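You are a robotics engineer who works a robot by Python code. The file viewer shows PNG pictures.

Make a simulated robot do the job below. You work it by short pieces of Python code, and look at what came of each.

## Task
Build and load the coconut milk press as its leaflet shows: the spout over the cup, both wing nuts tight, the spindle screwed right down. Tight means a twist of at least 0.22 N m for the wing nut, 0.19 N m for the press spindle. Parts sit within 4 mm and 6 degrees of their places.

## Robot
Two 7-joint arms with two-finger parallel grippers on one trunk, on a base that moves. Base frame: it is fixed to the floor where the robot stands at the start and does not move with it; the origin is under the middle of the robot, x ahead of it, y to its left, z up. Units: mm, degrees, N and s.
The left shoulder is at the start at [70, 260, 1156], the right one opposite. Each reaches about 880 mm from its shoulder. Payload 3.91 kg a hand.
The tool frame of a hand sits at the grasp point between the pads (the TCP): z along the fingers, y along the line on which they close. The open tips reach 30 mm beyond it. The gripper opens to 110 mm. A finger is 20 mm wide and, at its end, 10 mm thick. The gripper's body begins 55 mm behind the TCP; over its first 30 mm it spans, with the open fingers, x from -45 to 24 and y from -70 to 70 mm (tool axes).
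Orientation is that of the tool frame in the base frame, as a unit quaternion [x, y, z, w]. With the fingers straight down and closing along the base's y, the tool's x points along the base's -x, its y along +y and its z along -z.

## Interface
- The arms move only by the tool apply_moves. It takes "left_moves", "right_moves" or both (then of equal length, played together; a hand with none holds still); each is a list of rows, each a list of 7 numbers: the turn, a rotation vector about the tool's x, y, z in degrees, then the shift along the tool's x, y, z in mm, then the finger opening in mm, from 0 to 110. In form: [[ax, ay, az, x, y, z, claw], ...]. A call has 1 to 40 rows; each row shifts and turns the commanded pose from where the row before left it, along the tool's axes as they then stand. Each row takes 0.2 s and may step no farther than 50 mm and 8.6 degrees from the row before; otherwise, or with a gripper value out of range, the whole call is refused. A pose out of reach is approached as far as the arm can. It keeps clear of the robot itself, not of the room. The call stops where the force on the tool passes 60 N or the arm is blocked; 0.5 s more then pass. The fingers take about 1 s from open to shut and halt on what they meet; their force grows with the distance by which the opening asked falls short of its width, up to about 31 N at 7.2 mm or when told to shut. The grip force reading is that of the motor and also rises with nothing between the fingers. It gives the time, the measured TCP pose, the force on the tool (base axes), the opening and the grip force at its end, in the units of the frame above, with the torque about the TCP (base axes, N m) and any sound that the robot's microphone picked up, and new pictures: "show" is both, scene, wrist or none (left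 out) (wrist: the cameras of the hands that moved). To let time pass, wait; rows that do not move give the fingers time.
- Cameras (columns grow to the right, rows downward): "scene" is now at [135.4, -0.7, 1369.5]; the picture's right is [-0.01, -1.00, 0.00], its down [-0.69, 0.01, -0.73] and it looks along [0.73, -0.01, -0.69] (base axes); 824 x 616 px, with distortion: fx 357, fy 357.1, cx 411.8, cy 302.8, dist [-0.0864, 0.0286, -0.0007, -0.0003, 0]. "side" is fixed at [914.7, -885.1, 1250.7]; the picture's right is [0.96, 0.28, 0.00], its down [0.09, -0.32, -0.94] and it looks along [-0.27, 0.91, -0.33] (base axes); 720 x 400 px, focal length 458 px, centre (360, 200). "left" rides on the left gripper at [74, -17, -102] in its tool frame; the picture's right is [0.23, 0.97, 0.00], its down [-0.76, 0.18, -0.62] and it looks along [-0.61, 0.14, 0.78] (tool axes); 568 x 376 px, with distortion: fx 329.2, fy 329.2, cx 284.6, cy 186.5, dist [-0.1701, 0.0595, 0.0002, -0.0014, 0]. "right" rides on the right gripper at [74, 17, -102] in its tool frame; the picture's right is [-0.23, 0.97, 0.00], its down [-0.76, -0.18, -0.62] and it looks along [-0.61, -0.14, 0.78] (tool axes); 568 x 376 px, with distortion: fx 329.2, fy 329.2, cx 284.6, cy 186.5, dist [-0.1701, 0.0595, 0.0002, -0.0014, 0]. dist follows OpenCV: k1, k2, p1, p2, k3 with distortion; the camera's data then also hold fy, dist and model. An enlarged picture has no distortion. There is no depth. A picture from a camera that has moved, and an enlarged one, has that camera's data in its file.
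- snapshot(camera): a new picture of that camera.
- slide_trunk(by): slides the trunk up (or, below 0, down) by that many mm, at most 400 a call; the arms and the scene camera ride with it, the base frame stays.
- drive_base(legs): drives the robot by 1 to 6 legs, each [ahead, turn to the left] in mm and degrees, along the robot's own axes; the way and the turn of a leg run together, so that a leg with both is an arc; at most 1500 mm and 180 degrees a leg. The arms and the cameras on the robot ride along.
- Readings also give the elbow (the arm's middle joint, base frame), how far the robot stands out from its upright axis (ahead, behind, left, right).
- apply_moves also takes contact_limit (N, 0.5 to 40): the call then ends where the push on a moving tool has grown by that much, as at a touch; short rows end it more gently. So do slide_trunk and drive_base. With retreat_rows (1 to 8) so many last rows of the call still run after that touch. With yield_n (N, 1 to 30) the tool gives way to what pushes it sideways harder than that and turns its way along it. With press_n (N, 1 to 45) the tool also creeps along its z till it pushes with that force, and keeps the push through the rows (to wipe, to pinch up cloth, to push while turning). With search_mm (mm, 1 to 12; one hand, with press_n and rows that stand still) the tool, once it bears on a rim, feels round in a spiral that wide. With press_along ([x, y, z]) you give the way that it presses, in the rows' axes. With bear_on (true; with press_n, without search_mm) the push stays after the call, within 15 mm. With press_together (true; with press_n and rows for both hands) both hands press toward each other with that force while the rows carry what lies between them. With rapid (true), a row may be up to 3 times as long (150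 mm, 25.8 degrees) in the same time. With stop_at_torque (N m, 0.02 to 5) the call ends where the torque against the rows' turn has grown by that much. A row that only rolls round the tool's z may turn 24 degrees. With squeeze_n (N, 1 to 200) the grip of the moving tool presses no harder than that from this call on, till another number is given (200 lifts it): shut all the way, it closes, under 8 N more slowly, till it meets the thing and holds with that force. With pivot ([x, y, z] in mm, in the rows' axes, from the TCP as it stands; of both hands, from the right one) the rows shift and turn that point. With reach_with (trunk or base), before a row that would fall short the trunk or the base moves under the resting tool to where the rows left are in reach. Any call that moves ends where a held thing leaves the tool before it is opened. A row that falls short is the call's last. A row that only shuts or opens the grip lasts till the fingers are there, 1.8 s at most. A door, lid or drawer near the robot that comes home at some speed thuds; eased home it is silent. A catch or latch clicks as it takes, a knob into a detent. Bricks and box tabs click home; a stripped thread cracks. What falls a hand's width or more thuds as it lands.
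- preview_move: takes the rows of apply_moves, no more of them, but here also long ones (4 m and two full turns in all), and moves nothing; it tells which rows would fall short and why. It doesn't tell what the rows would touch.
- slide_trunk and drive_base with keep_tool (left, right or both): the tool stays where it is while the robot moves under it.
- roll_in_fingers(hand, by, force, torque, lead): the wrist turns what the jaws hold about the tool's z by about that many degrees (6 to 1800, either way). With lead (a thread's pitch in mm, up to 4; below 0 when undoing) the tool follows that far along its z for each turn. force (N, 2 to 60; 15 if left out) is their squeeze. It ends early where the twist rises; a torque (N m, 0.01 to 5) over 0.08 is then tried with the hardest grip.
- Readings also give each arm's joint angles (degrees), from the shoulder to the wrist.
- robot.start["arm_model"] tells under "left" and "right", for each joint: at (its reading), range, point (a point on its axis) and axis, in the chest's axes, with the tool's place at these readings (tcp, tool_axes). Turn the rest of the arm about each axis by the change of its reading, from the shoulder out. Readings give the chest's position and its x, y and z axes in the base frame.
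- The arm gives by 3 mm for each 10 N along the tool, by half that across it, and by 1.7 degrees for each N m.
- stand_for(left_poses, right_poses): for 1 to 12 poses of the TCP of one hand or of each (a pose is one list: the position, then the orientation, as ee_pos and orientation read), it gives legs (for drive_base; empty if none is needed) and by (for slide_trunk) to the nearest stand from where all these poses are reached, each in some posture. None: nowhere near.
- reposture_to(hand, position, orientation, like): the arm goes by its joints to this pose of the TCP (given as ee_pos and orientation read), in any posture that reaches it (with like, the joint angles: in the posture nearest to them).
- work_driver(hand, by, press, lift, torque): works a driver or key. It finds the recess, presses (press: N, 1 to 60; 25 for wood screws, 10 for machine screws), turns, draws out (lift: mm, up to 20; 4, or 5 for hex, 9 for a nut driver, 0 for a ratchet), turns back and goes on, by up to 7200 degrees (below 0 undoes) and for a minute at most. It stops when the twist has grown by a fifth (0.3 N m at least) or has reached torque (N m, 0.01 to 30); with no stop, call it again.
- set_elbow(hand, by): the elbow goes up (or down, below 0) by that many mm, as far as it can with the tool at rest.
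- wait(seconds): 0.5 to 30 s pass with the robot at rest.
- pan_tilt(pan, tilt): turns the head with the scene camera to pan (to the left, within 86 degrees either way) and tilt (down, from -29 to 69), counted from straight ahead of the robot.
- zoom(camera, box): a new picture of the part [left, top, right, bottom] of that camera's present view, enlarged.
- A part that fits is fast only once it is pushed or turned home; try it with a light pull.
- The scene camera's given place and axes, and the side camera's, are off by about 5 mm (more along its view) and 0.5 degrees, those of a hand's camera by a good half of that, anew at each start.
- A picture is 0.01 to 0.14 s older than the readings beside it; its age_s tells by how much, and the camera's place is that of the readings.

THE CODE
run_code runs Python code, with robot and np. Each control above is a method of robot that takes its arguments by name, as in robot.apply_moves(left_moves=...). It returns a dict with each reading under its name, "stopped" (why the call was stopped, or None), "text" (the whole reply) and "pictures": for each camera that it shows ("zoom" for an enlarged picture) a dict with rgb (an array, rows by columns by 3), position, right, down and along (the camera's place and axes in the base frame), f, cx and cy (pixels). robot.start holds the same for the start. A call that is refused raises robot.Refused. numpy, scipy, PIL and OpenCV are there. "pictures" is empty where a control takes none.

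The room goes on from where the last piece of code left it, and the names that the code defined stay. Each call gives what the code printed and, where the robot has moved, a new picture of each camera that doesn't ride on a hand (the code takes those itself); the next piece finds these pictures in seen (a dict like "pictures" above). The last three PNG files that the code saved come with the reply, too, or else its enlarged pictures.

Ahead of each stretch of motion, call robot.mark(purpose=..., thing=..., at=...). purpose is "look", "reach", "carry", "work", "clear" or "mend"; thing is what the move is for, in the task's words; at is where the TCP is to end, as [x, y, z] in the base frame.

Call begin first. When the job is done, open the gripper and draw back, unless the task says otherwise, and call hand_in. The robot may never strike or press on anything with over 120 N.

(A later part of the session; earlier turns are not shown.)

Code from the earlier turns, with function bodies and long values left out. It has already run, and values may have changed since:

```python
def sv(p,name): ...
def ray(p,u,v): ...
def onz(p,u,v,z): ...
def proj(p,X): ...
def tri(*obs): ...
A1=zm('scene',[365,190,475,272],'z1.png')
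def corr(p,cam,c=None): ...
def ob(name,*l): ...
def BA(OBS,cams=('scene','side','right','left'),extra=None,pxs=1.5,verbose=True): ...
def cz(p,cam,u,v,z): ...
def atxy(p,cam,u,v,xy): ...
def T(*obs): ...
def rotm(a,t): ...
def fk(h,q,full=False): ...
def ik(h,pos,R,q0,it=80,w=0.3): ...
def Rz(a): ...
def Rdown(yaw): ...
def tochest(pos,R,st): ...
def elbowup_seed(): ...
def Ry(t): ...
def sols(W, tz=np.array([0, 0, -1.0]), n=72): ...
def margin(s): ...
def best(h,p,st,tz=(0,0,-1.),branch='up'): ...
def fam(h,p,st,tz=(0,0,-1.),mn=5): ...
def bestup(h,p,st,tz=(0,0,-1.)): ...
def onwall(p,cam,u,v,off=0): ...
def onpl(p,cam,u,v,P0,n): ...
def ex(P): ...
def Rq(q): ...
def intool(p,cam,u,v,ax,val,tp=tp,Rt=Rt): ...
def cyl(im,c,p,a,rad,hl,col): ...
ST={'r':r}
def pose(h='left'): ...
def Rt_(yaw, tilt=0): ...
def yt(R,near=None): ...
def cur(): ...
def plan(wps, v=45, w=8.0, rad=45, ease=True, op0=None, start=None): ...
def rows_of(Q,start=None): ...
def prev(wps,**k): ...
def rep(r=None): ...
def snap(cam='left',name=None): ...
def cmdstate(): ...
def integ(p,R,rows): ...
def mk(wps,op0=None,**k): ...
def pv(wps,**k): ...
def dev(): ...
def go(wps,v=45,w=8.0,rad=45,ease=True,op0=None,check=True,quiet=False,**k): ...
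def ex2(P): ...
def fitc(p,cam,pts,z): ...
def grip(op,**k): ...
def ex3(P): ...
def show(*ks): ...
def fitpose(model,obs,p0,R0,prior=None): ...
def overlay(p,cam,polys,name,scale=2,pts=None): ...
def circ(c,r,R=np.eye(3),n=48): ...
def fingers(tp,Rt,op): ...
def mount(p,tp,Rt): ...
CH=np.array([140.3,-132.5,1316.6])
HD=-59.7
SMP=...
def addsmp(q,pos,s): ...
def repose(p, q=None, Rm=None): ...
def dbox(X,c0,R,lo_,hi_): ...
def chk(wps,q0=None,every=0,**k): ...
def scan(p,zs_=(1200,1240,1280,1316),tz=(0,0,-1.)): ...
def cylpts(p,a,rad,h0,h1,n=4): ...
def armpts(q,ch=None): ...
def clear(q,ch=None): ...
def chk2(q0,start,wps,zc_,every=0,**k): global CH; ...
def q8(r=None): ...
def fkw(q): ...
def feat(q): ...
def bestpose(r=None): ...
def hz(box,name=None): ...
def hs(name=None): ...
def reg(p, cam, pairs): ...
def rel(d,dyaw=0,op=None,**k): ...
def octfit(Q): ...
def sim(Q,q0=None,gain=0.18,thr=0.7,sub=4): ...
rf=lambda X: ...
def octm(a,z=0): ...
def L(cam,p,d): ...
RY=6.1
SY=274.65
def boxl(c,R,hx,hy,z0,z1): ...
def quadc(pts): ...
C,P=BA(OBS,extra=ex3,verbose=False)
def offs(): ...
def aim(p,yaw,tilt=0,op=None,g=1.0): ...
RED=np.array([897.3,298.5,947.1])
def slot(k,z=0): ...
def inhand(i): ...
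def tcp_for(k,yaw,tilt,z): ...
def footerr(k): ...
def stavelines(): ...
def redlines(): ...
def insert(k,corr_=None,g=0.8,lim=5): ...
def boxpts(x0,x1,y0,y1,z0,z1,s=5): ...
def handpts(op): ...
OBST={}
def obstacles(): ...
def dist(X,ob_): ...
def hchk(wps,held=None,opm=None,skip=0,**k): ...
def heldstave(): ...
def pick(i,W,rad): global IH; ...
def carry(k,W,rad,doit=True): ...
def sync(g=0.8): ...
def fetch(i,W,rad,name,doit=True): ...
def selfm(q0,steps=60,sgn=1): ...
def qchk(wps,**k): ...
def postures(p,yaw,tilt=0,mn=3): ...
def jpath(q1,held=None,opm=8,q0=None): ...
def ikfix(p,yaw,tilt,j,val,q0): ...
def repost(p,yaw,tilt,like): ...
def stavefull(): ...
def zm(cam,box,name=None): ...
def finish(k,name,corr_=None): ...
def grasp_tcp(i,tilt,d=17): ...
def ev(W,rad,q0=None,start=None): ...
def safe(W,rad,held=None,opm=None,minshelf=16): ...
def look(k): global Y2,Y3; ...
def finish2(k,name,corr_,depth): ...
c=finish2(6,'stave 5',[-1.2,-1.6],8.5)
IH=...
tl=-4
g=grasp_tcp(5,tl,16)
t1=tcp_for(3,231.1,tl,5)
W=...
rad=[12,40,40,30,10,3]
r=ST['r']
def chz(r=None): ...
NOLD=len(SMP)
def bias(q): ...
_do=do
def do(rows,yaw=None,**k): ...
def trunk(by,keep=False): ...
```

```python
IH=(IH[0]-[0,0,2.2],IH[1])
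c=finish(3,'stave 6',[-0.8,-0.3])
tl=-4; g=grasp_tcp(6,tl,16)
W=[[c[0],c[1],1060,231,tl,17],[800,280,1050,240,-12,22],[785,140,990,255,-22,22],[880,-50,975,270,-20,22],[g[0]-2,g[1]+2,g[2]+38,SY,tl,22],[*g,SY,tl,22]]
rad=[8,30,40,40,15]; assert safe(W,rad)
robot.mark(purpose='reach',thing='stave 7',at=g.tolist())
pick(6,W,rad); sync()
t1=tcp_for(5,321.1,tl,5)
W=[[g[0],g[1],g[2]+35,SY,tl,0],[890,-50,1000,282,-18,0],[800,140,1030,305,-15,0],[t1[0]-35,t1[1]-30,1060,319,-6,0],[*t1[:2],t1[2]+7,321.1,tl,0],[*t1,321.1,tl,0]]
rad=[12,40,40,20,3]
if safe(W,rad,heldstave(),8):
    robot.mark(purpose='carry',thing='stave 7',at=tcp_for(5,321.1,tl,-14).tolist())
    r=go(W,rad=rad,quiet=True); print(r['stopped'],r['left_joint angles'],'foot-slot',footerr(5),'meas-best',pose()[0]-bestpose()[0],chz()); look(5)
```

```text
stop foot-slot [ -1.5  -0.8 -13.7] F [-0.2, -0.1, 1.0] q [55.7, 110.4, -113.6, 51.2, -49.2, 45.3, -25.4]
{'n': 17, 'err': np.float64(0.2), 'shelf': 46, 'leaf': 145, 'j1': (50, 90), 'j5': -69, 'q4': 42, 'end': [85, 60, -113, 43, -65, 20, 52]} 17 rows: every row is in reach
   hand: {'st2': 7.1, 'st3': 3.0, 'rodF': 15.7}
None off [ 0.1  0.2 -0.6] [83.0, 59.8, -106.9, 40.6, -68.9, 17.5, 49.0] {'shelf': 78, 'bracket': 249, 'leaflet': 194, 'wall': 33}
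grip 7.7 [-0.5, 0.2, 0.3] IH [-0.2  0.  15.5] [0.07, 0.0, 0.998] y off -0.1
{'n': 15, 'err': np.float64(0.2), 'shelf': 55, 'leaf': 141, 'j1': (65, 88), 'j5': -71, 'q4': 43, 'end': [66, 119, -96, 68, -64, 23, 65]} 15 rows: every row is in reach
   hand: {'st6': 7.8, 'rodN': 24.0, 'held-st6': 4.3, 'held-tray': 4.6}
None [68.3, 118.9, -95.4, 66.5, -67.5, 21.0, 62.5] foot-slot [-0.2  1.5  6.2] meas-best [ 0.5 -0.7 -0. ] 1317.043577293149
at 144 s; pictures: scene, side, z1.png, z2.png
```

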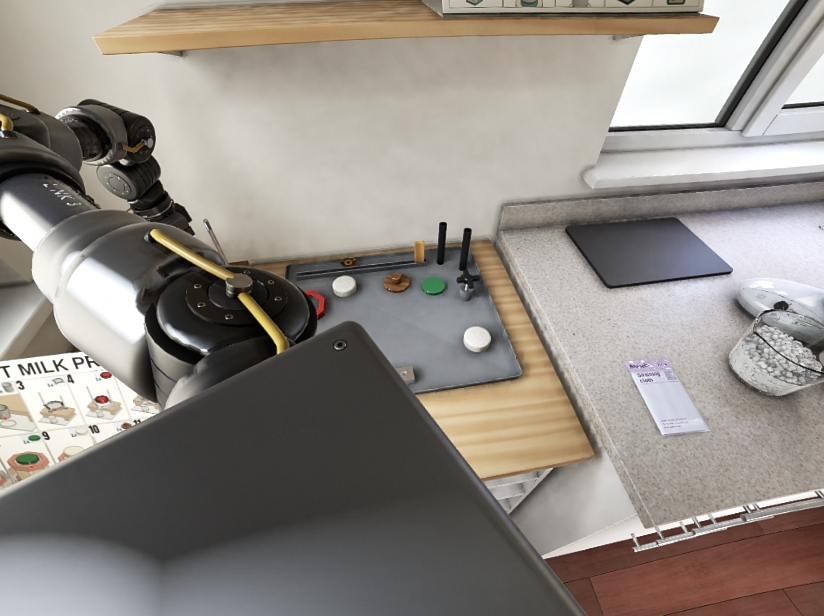

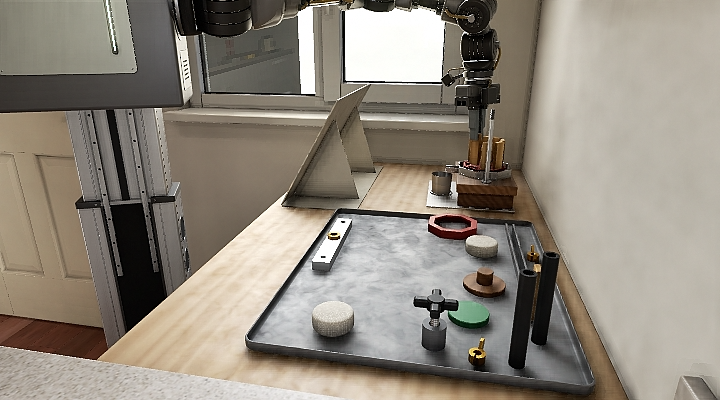

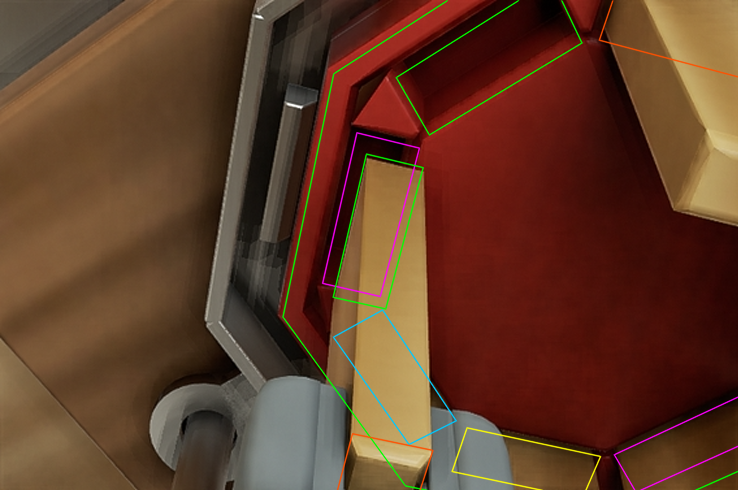

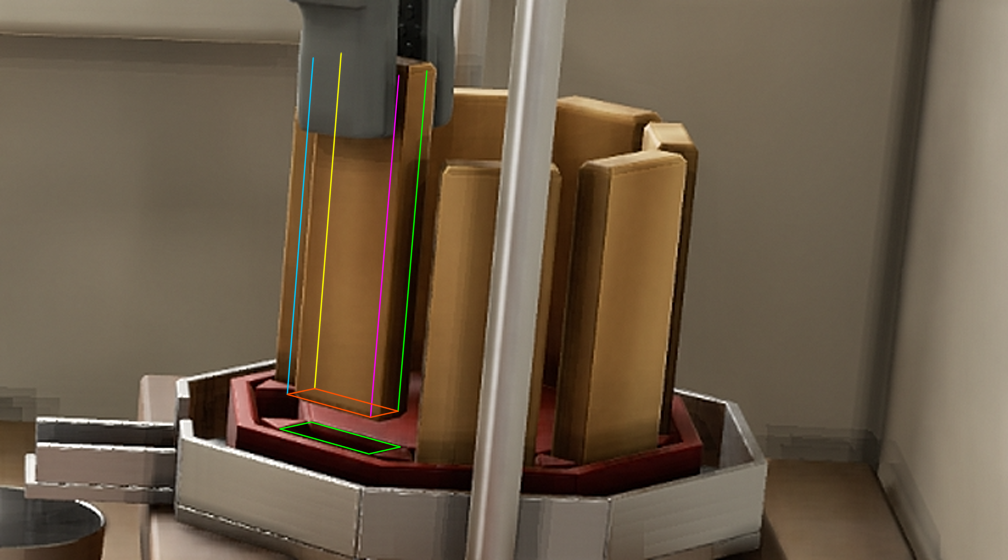

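```python
c=finish(5,'stave 7',[-0.9,-0.7])
tl=-4; g=grasp_tcp(7,tl,16)
W=[[c[0],c[1],1060,321,tl,17],[810,230,1045,315,-10,22],[785,120,990,300,-22,22],[880,-70,975,280,-20,22],[g[0]-2,g[1]+2,g[2]+38,SY,tl,22],[*g,SY,tl,22]]
rad=[8,30,40,40,15]; assert safe(W,rad)
robot.mark(purpose='reach',thing='stave 8',at=g.tolist())
pick(7,W,rad); sync()
t1=tcp_for(4,276.1,tl,5)
W=[[g[0],g[1]+3,g[2]+35,SY,tl,0],[890,-70,1000,276,-18,0],[790,140,1030,276,-15,0],[t1[0]-55,t1[1]-8,1060,276,-6,0],[*t1[:2],t1[2]+7,276.1,tl,0],[*t1,276.1,tl,0]]
rad=[12,40,40,20,3]
if safe(W,rad,heldstave(),8):
    robot.mark(purpose='carry',thing='stave 8',at=tcp_for(4,276.1,tl,-14).tolist())
    r=go(W,rad=rad,quiet=True); print(r['stopped'],r['left_joint angles'],'foot-slot',footerr(4),'meas-best',pose()[0]-bestpose()[0],chz()); look(4)
```

```text
stop foot-slot [ -1.2  -0.6 -14.8] F [-0.7, 0.2, 0.2] q [71.2, 118.2, -99.7, 66.8, -65.1, 20.1, 63.5]
{'n': 17, 'err': np.float64(0.2), 'shelf': 53, 'leaf': 136, 'j1': (67, 90), 'j5': -71, 'q4': 31, 'end': [85, 51, -116, 31, -67, 26, 51]} 17 rows: every row is in reach
   hand: {'st5': 2.9, 'st6': 5.8, 'rodN': 16.0}
None off [-1.9  0.4 -0.2] [86.4, 52.0, -119.1, 35.1, -64.9, 26.5, 54.2] {'shelf': 79, 'bracket': 293, 'leaflet': 201, 'wall': 37}
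grip 7.9 [1.0, -0.4, 0.5] IH [-1.1  0.  15.9] [0.068, 0.0, 0.998] y off 1.0
{'n': 17, 'err': np.float64(0.2), 'shelf': 47, 'leaf': 130, 'j1': (60, 96), 'j5': -69, 'q4': 37, 'end': [61, 119, -100, 63, -61, 32, 16]} 17 rows: every row is in reach
   hand: {'st3': 7.7, 'st5': 8.9, 'held-st3': 4.3, 'held-st5': 4.3, 'held-tray': 4.6}
None [64.2, 118.1, -99.0, 61.0, -65.7, 29.5, 13.4] foot-slot [ 1.1 -2.5  4.5] meas-best [-1.4  0.6  0. ] 1314.6645002920925
at 156 s; pictures: scene, side, z1.png, z2.png
```

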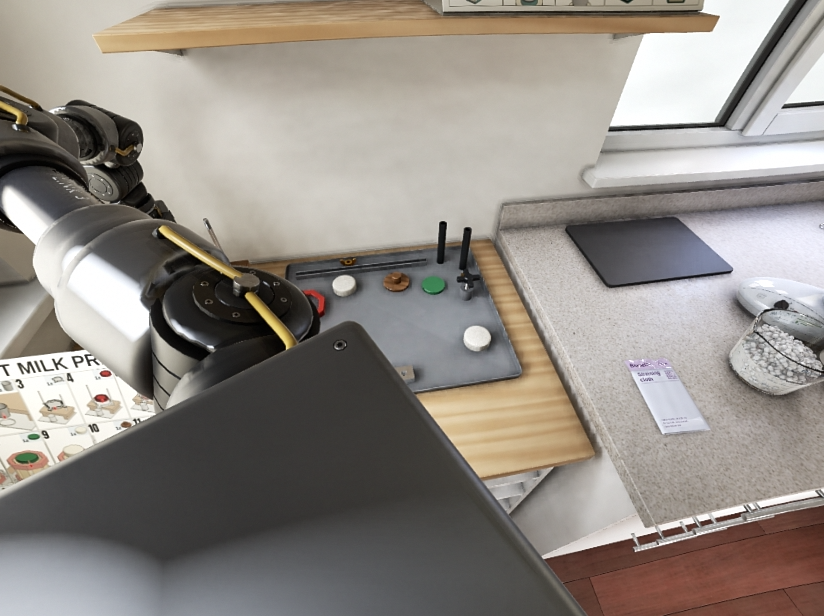

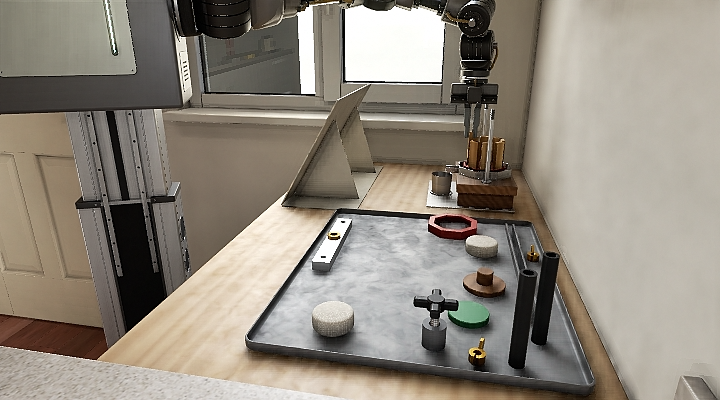

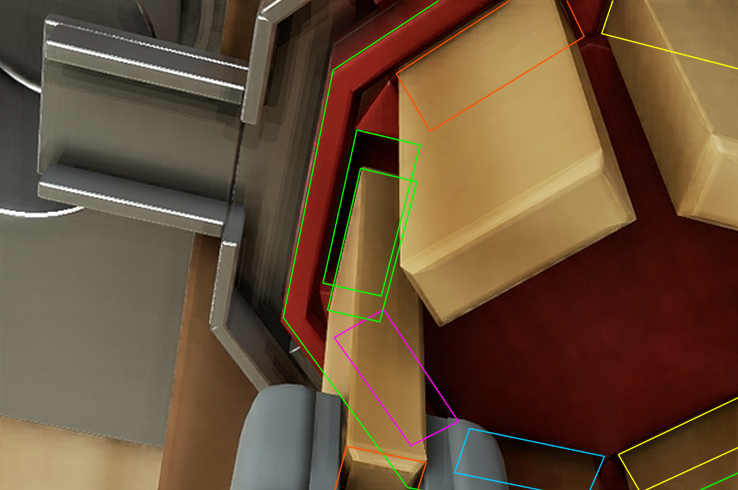

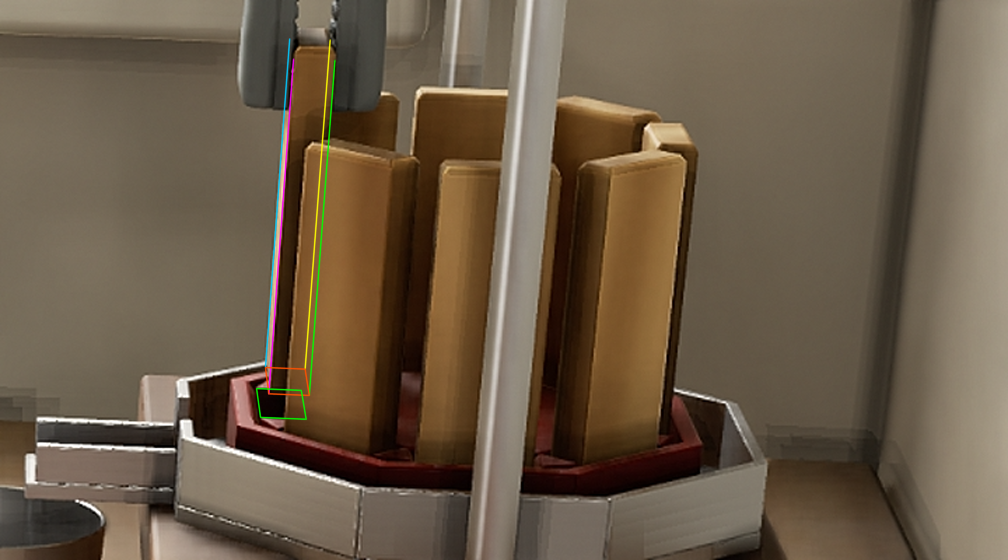

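```python
c=finish(4,'stave 8',[-0.9,2.2])
r=go([[c[0],c[1],1062,276,-3,30]],quiet=True)
Z1=hz([150,0,450,200]); Ls=[boxl(slot(k,65.5),Rz(RY+45*k),4.5,12.4,-1.5,0)[0] for k in range(8)]; overlay(Z1,'left',Ls,'z1.png',1.6)
Y3=zm('side',[455,128,521,178]); overlay(Y3,'side',Ls,'z2.png',1.4)
x=octfit([cz(A1,'scene',*uv,881.5) for uv in [(157,563),(292,561),(381,501),(374,424),(287,379),(161,381),(70,431),(65,509)]])
```

```text
stop foot-slot [  0.5   0.9 -14.2] F [0.6, 0.1, 1.0] q [67.0, 117.1, -103.4, 59.8, -63.5, 29.6, 13.5]
oct c [845.8  44.4] flat normal 2.01 apothem 50.83 rms 0.71
at 160 s; pictures: scene, side, z1.png, z2.png
```

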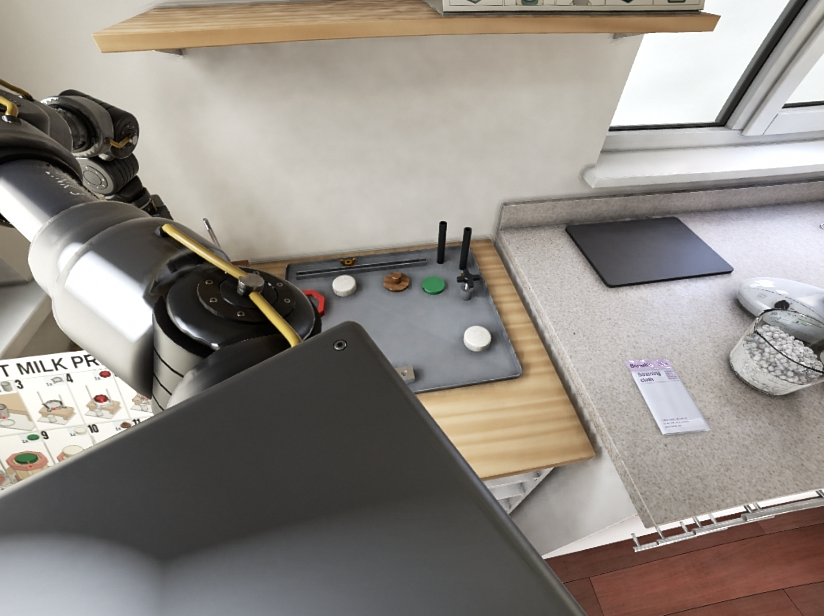

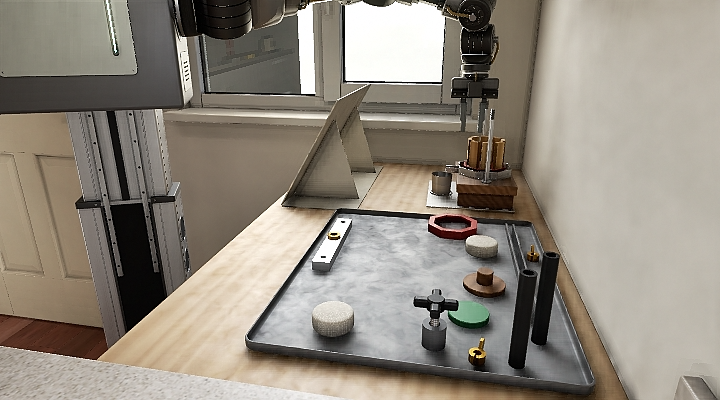

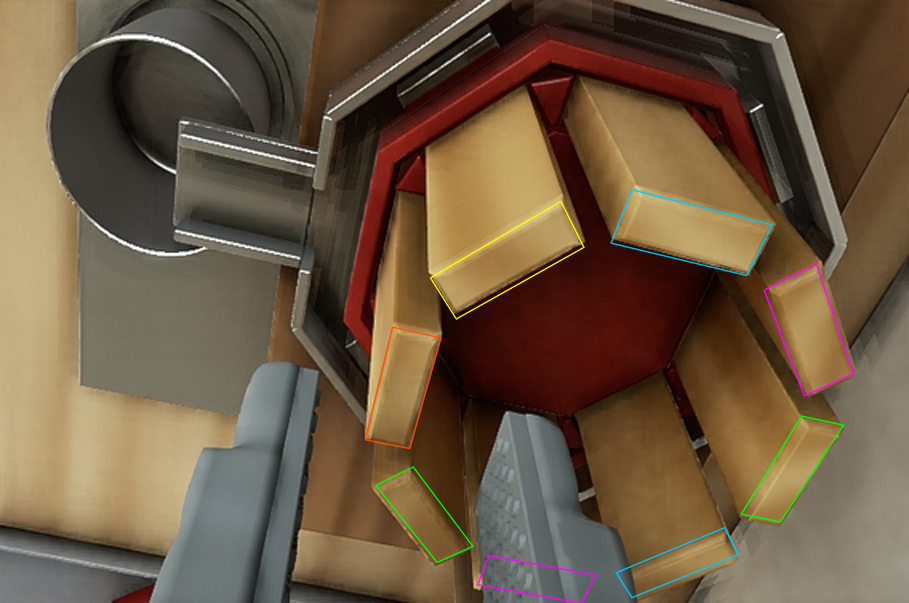

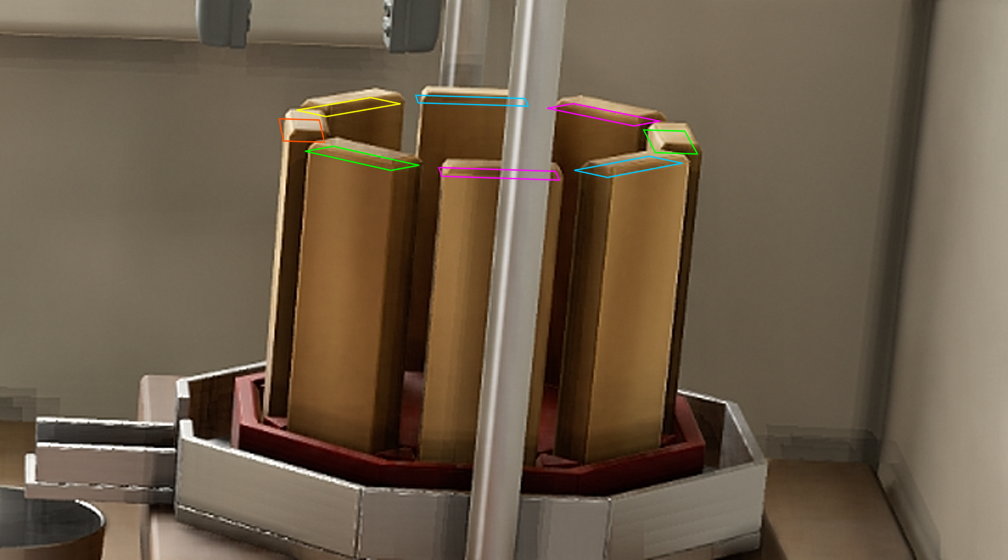

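```python
RED[0]=897.3; sync()
robot.mark(purpose='reach',thing='hoop',at=[845.8,44.4,899])
W=[[790,250,1045,275,-6,60],[785,140,990,273,-10,100],[845.8,44.4,965,272,0,110],[845.8,44.4,935,272,0,110]]
rad=[30,40,20]; assert safe(W,rad)
r=go(W,rad=rad,quiet=True); print(r['left_joint angles'],offs())
V1=hz([120,0,470,235],'z1.png')
```

```text
{'n': 9, 'err': np.float64(0.2), 'shelf': 77, 'leaf': 147, 'j1': (63, 75), 'j5': -65, 'q4': 70, 'end': [73, 103, -105, 95, -58, 1, 53]} 9 rows: every row is in reach
   hand: {'st3': 18.7, 'st4': 8.3, 'st5': 10.8}
[77.7, 103.7, -107.2, 94.5, -60.7, 0.7, 52.3] [1.5 1.  1.5]
at 162 s; pictures: scene, side, z1.png
```

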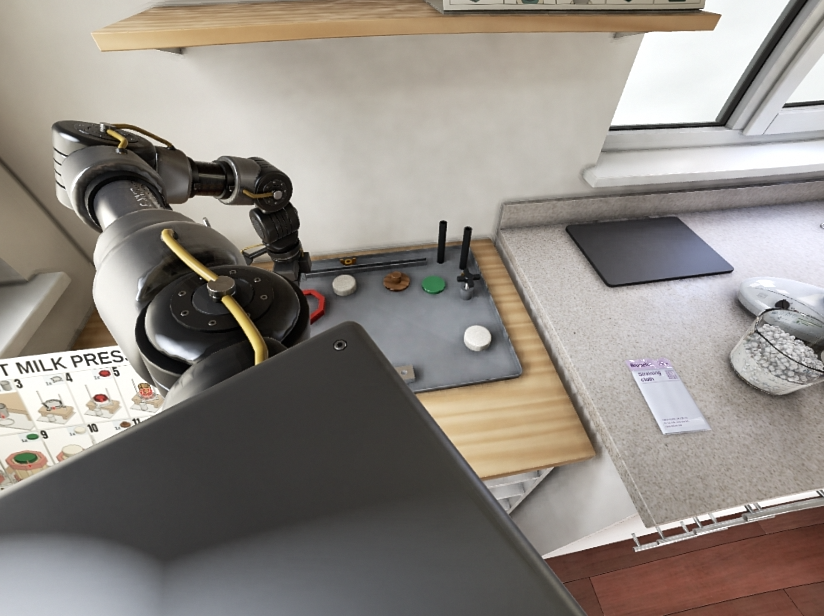

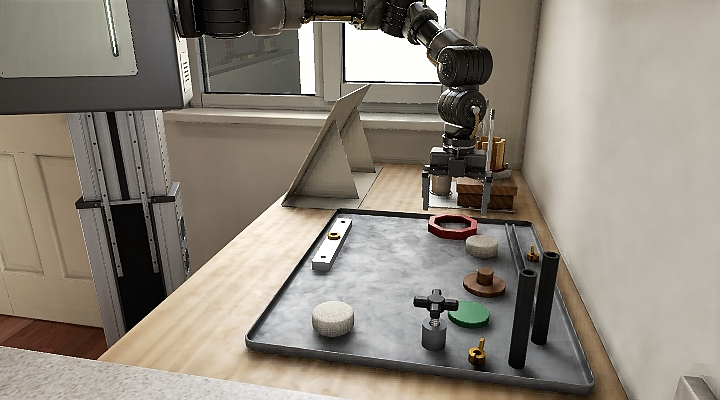

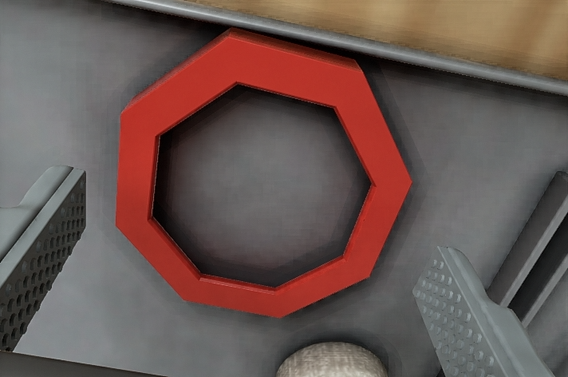

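```python
x=octfit([cz(V1,'left',*uv,881.5) for uv in [(229,33),(361,69),(412,183),(370,276),(281,318),(186,301),(116,225),(122,114)]])
xi=octfit([cz(V1,'left',*uv,881.5) for uv in [(237,82),(337,106),(377,184),(346,259),(276,291),(200,277),(148,219),(155,135)]])
yw=270+x[2]
r=go([aim([x[0],x[1],915],yw),aim([x[0],x[1],899.5],yw)],v=15,rad=3,quiet=True); grip(0); bp=bestpose(); sync()
HH=bp[1].T@(np.r_[x[:2],881.5]-bp[0]); HH[1]=0; print('in hand',HH)
robot.mark(purpose='carry',thing='hoop',at=[897.3,298.5,1035])
t1=RED+[0,0,65.5+19+6]-Rt_(276.1)@HH; print(t1)
W=[[x[0],x[1],945,yw,0,0],[790,150,1010,274,0,0],[790,287,1066,276,0,0],[t1[0],t1[1],1064,276.1,0,0],[*t1,276.1,0,0]]
rad=[20,40,30,4]; hp=np.concatenate([cylpts(HH,np.array([0,0,1.]),55,0,19,3)])
if safe(W,rad,hp,101):
    r=go(W,rad=rad,quiet=True); print(r['left_joint angles'],bestpose()[0]-t1)
    V6=hz([90,10,490,275],'z1.png'); V7=zm('side',[455,118,521,162],'z2.png')
```

```text
oct c [846.3  44.2] flat normal 2.04 apothem 50.82 rms 0.49
oct c [846.   44.9] flat normal 1.88 apothem 38.65 rms 0.33
stop: None | tcp [845.3  44.  899.5] yaw 271.94 tilt -0.08 roll 0.08 open 100.3 grip 30.3 F [-0.8, 0.7, -0.7] M [0.05, -0.03, -0.01]
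   q [75.4, 100.1, -114.2, 92.1, -51.3, 1.2, 53.5] elbow [703.3, 164.1, 1309.8] chest z 1313.2 t 164.3
   >> left joints allow a turn about the tool's z of: [230.0, -120.0]
in hand [ 0.6  0.  17.9]
[ 897.4  297.9 1055.5]
{'n': 11, 'err': np.float64(0.2), 'shelf': 45, 'leaf': 141, 'j1': (49, 76), 'j5': -66, 'q4': 51, 'end': [49, 111, -96, 51, -60, 37, 16]} 11 rows: every row is in reach
   hand: {'st0': 13.6, 'st1': 20.6, 'st3': 20.7, 'st4': 13.0, 'st5': 13.1, 'st7': 20.0, 'held-st0': 9.7, 'held-st1': 10.5, 'held-st2': 10.1, 'held-st3': 10.6, 'held-st4': 9.4, 'held-st5': 10.6, 'held-st6': 10.1, 'held-st7': 10.5, 'held-rodN': 24.7}
[54.3, 110.5, -95.6, 49.4, -65.6, 34.2, 11.8] [-2.9  0.2 -0.6]
at 167 s; pictures: scene, side, z1.png, z2.png
```

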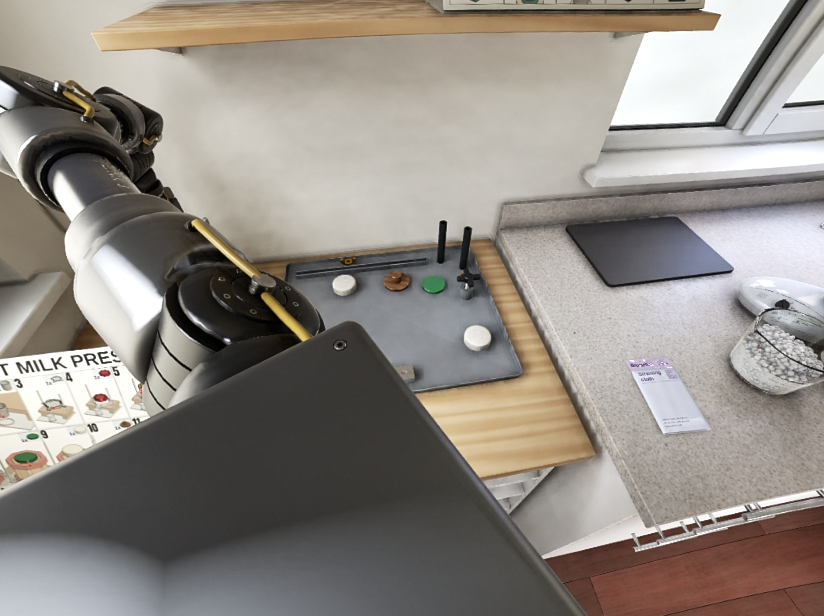

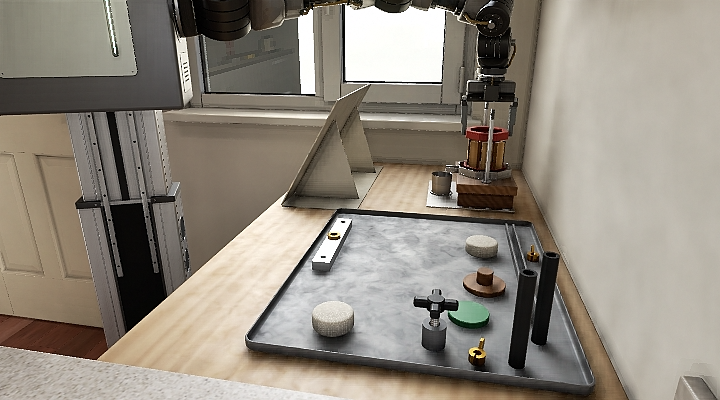

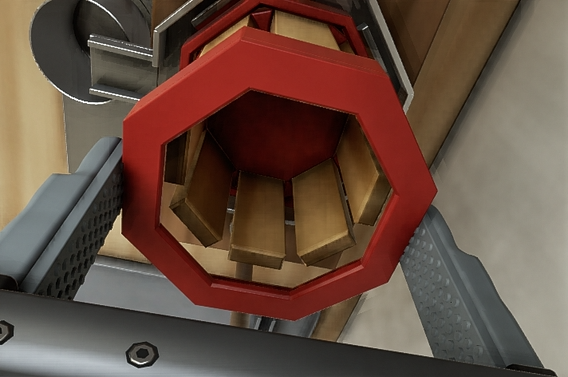

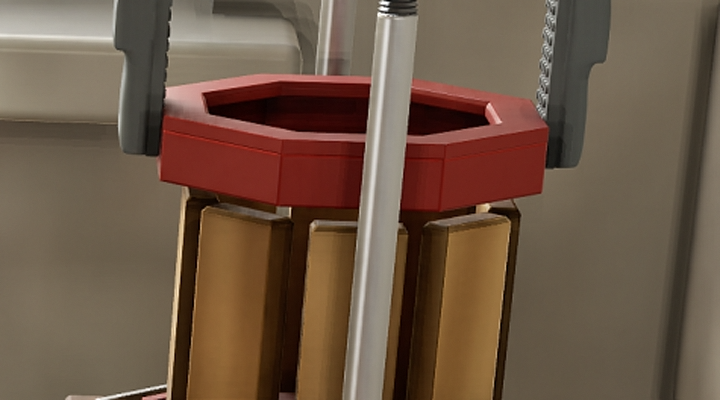

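```python
oh=L('left',V6,{2:(243,39),1:(380,77),0:(438,192),7:(388,282),6:(293,321),5:(195,305),4:(122,233),3:(123,122)})+L('side',V7,{4:(164,115),5:(282,138),6:(445,144),7:(549,128),0:(534,101),2:(256,75),3:(166,88)})
ph,Rh=fitpose(octm(50.85),oh,RED+[0,0,90],Rz(RY)); print(ph-RED)
ph2,_=fitpose(octm(50.85),oh[:8],RED+[0,0,90],Rz(RY),prior=[9,9,.3,.1,.1,3]); print(ph2-RED)
overlay(V6,'left',Ls,'z1.png',1.5); overlay(V7,'side',Ls+[np.array([ph+Rh@octm(50.85)[k%8] for k in range(9)])],'z2.png',1.2)
```

```text
res mm [0.49, 3.46, 0.55, 0.38, 1.21, 0.75, 0.94, 0.65, 0.95, 0.8, 0.5, 0.62, 1.57, 0.62, 3.07] delta [-2.14, 0.11, -0.28, -0.74, 0.34, -0.12]
[-2.1  0.1 89.7]
  res mm [1.33, 2.51, 0.66, 0.43, 0.49, 0.23, 0.54, 0.34] delta [-3.0, -0.05, -0.49, -0.08, -0.09, 0.04]
[-3.  -0.1 89.5]
at 167 s; pictures: z1.png, z2.png
```

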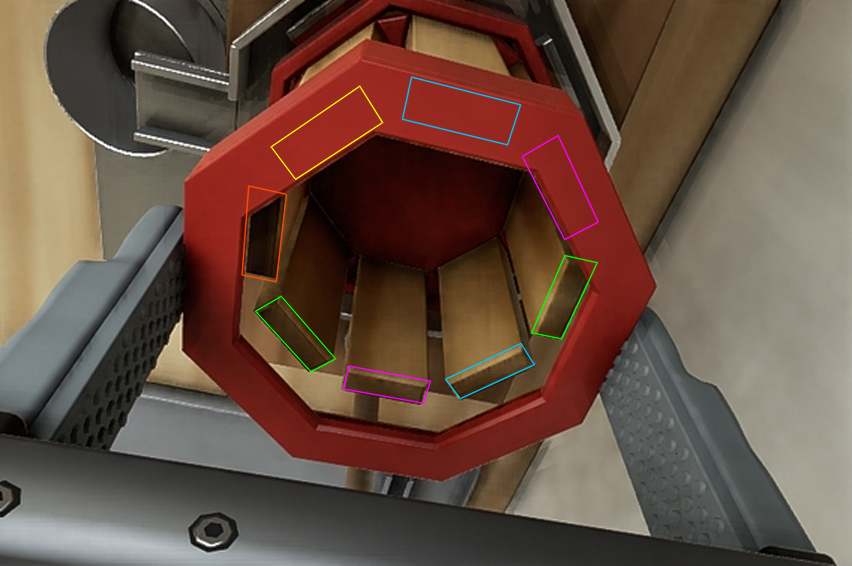

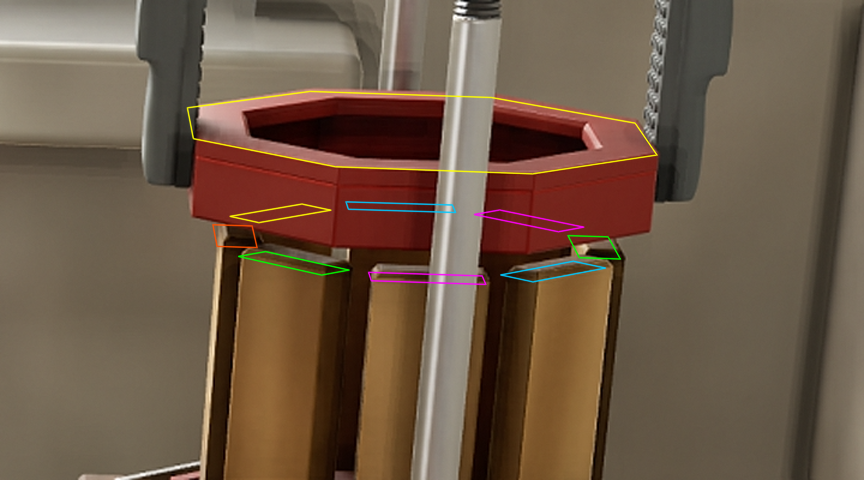

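```python
z0=bestpose()[0][2]
r=go([rel([2.3,0,-2]),rel([2.3,0,-25])],v=3,rad=1,ease=False,contact_limit=5); print('sank',z0-bestpose()[0][2],bestpose()[0]-t1)
V7=zm('side',[455,122,521,166],'z2.png')
```

```text
stop: stopped in row 9 (left hand): the force on the tool changed by as much as was asked; the commanded pose now lies on the row's line, as far along as the tool got | tcp [ 899.4  298.1 1035.1] yaw 276.16 tilt -0.09 roll 0.08 open 100.3 grip 30.3 F [0.0, 0.4, 0.1] M [0.02, 0.01, -0.02]
   q [56.9, 108.2, -100.6, 47.3, -62.9, 35.3, 12.7] elbow [679.2, 194.4, 1355.9] chest z 1312.9 t 169.4
   >> left joints allow a turn about the tool's z of: [300.0, -180.0]
   >> stopped in row 9 (left hand): the force on the tool changed by as much as was asked; the commanded pose now lies on the row's line, as far along as the tool got
   meas-cmd [-0.3  0.2  0. ] [-0.08, -0.09, 0.06] right [157.2, -519.8, 1364.5]
sank 20.05089682689413 [  1.6  -0.2 -20.6]
at 169 s; pictures: scene, side, z2.png
```

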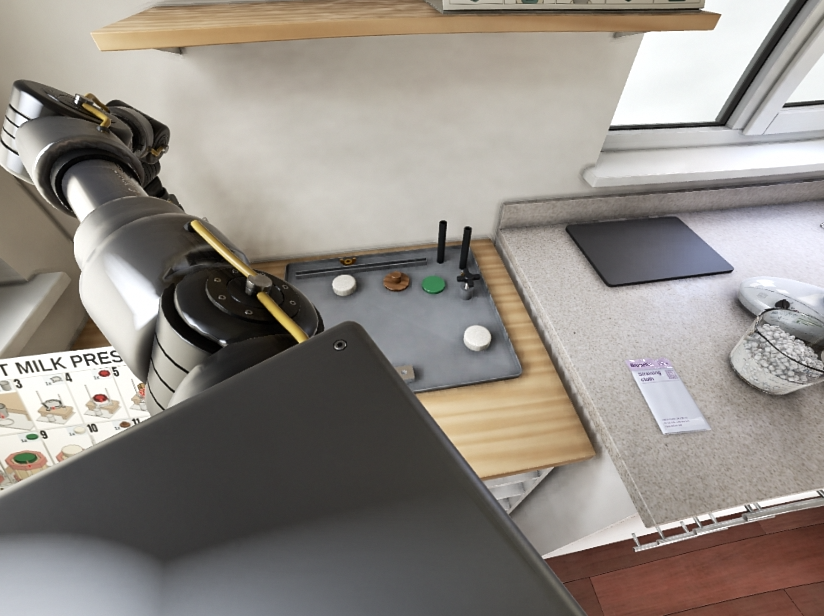

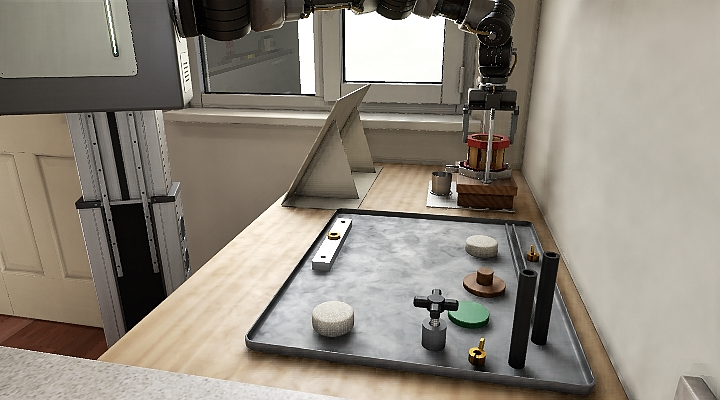

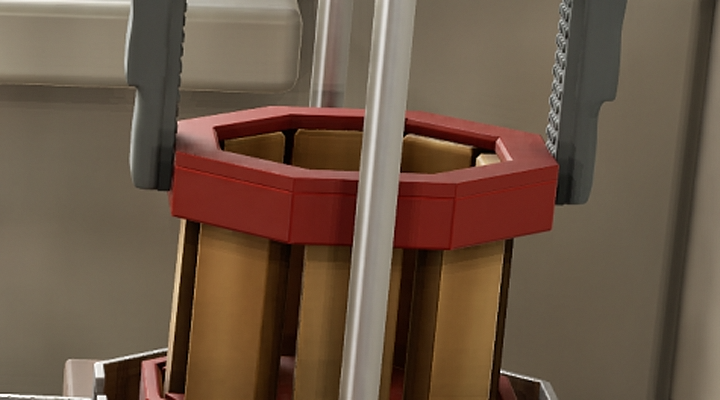

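```python
robot.mark(purpose='clear',thing='hoop',at=[899,298,1062])
do([[0,0,0,0,0,0,110]]); sync(); c=cmdstate()
V6=hz([90,10,490,275],'z1.png')
OBST['hoop']=('cyl',RED,55,1017)
robot.mark(purpose='reach',thing='pulp cake 1',at=[910.3,-52,908])
print(P['cake1'],P['green'],P['folTop'],P['spin'])
ck=P['cake1']
W=[[c[0],c[1],1064,276,0,110],[790,280,1058,276,-8,95],[785,140,985,276,-20,85],[ck[0]-10,ck[1]+15,965,276,-8,80],[ck[0],ck[1],940,276,0,78]]
rad=[8,30,40,20]; assert safe(W,rad)
r=go(W,rad=rad,quiet=True); print(r['left_joint angles'],offs())
V1=hz([170,30,400,185],'z2.png'); V7=zm('side',[450,122,526,182],'z3.png')
```

```text
[910.4 -52.2 885.9] [ 902.4 -281.7  871.9] [ 921.1 -187.1  893.6] [ 861.4 -359.6  933.2]
{'n': 14, 'err': np.float64(0.2), 'shelf': 45, 'leaf': 140, 'j1': (51, 83), 'j5': -66, 'q4': 48, 'end': [80, 88, -104, 80, -66, 4, 59]} 14 rows: every row is in reach
   hand: {'hoop': 0.0, 'st0': 11.6, 'st1': 19.0, 'st3': 18.5, 'st4': 7.3, 'st5': 9.3, 'st6': 24.6, 'st7': 17.9}
[84.0, 87.5, -107.9, 79.5, -66.6, 3.8, 58.8] [ 0.5 -0.5 -0.2]
at 174 s; pictures: scene, side, z1.png, z2.png, z3.png
```

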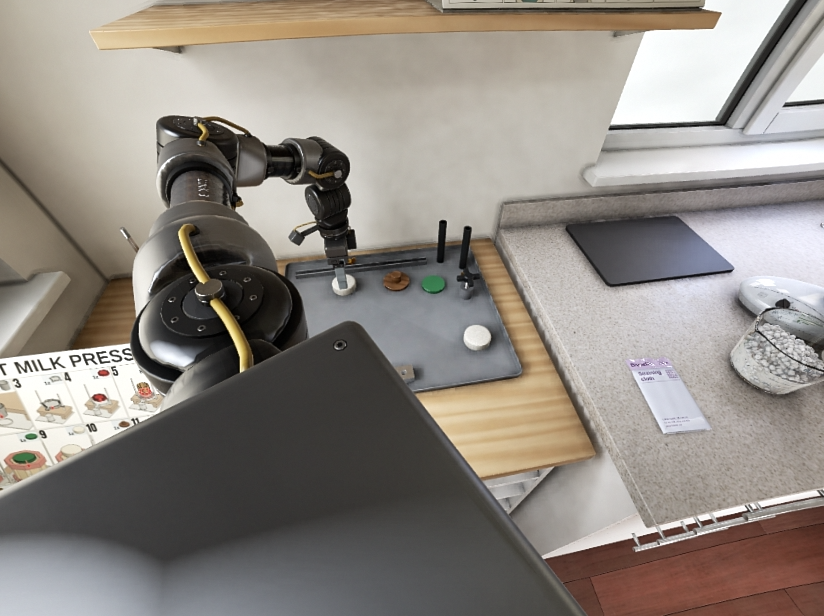

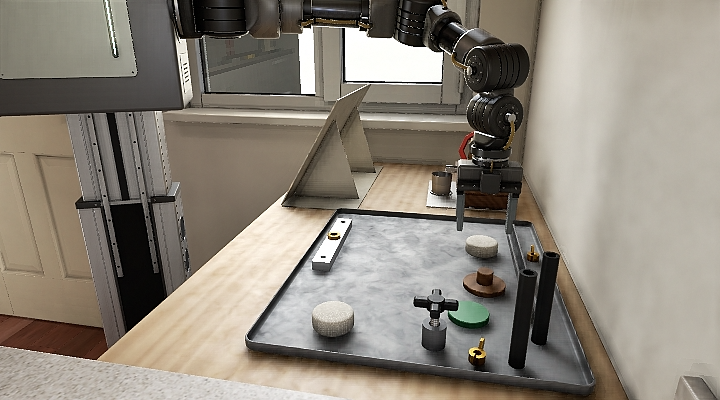

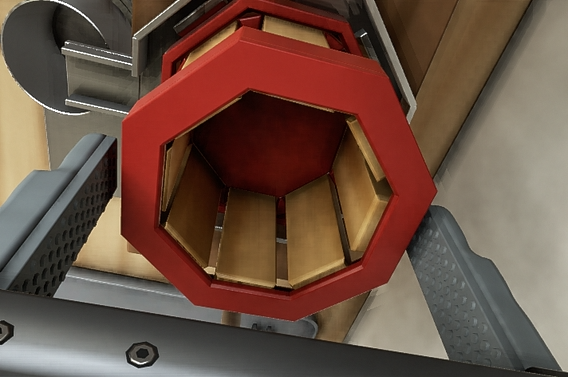

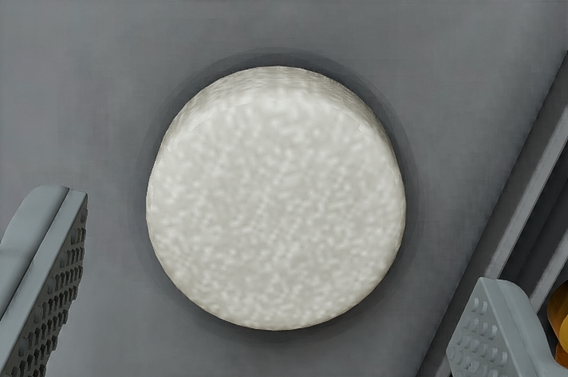

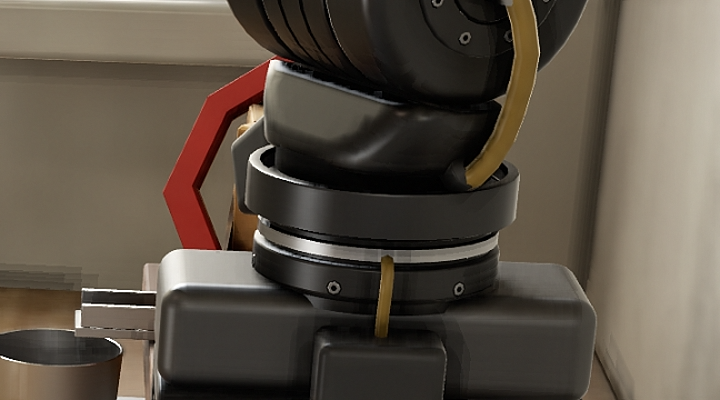

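```python
print(r['text'])
Q=plan(W,rad=rad,start=c); print(np.round(Q[:7],1))
zm('side',[425,115,505,200],'z1.png'); zm('scene',[100,200,300,330],'z2.png')
```

```text
time: 173.7
left_ee_pos: [911.4, -53.8, 938.8]
left_orientation: [0.668, 0.744, 0.001, 0.0]
left_contact_force: [-0.6, -0.2, 0.3]
left_moment: [-0.01, -0.02, 0.0]
left_opening: 78.1
left_finger_force: 0.1
left_joint angles: [84.0, 87.5, -107.9, 79.5, -66.6, 3.8, 58.8]
left_elbow: [746.3, 91.0, 1297.9]
right_ee_pos: [157.3, -520.2, 1364.4]
right_orientation: [0.497, 0.868, 0.0, 0.001]
right_contact_force: [0.8, 0.0, 0.5]
right_moment: [-0.03, -0.01, 0.01]
right_opening: 110.1
right_finger_force: 0.0
right_joint angles: [144.9, 30.1, -91.4, 124.3, -82.9, 53.8, -172.8]
right_elbow: [-90.1, -579.7, 1589.2]
left joints allow a turn about the tool's z of: [230.0, -110.0]
trunk travel left (down, up): [-823.0, 117.0]
robot x, y, heading: [139.2, -132.9, -60.0]
stands out: [390.0, 284.0, 767.0, 485.0]
chest position: [138.9, -131.7, 1311.8]
chest axes: [[0.5045, -0.8634, -0.0003], [0.8634, 0.5045, -0.0002], [0.0003, -0.0002, 1.0]]
head pan, tilt: [55.1, 48.1]
[[ 898.7  298.4 1057.8  276.    -0.   110. ]
 [ 860.5  291.9 1061.9  276.    -2.8  104.7]
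 [ 819.3  284.9 1059.6  276.    -5.8   99. ]
 [ 790.1  261.4 1048.3  276.    -9.5   93.8]
 [ 788.   224.4 1029.   276.   -12.8   91. ]
 [ 786.7  187.2 1009.6  276.   -16.    88.4]
 [ 788.5  149.5  991.8  276.   -18.5   85.9]]
at 174 s; pictures: z1.png, z2.png
```

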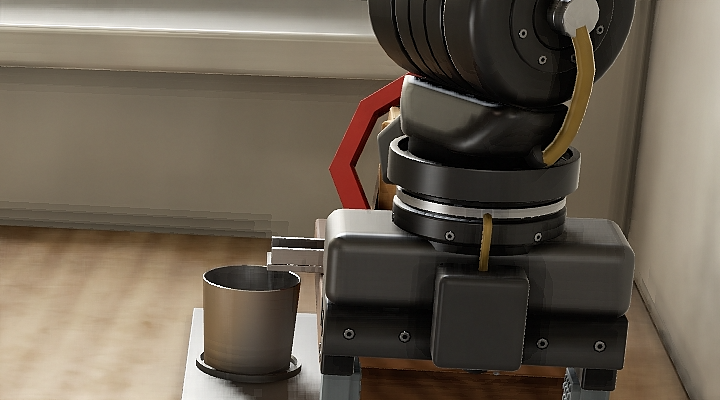

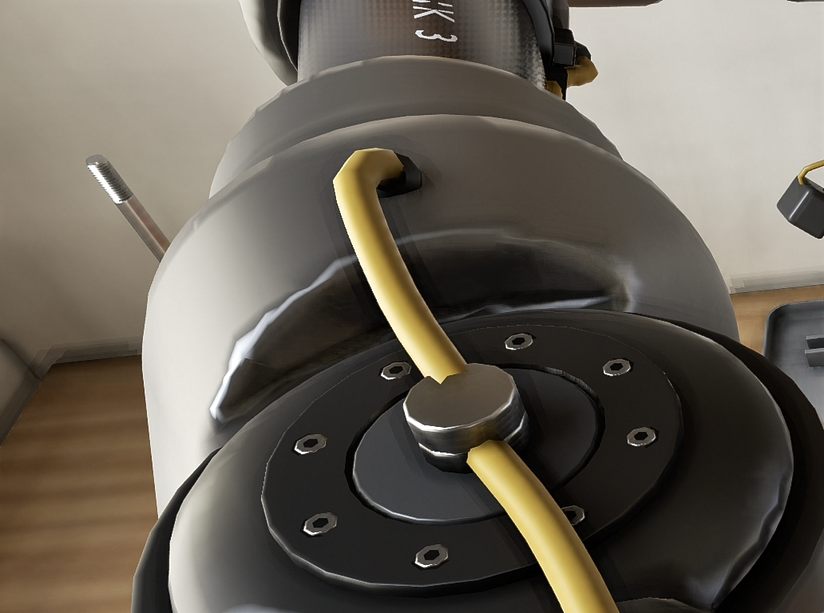

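```python
sync()
OBST['hoop']=('cyl',RED+[-15,0,0],80,1045)
robot.mark(purpose='mend',thing='hoop',at=[760,275,1085])
W=[[905,-48,975,280,-5,85],[790,70,1010,310,-18,100],[745,190,1060,345,-15,110],[760,280,1088,366,-12,110]]
rad=[20,40,40]; assert safe(W,rad)
r=go(W,rad=rad,quiet=True); print(r['left_joint angles'],offs())
M1=hz([130,20,440,240],'z1.png'); M2=zm('side',[445,118,535,190],'z2.png')
```

```text
{'n': 14, 'err': np.float64(0.2), 'shelf': 72, 'leaf': 119, 'j1': (71, 88), 'j5': -68, 'q4': 83, 'end': [71, 144, -92, 102, -63, 7, 117]} 14 rows: every row is in reach
   hand: {}
[77.3, 143.7, -89.5, 101.0, -69.9, 3.9, 114.6] [ 0.7 -0.2  0.4]
at 177 s; pictures: scene, side, z1.png, z2.png
```

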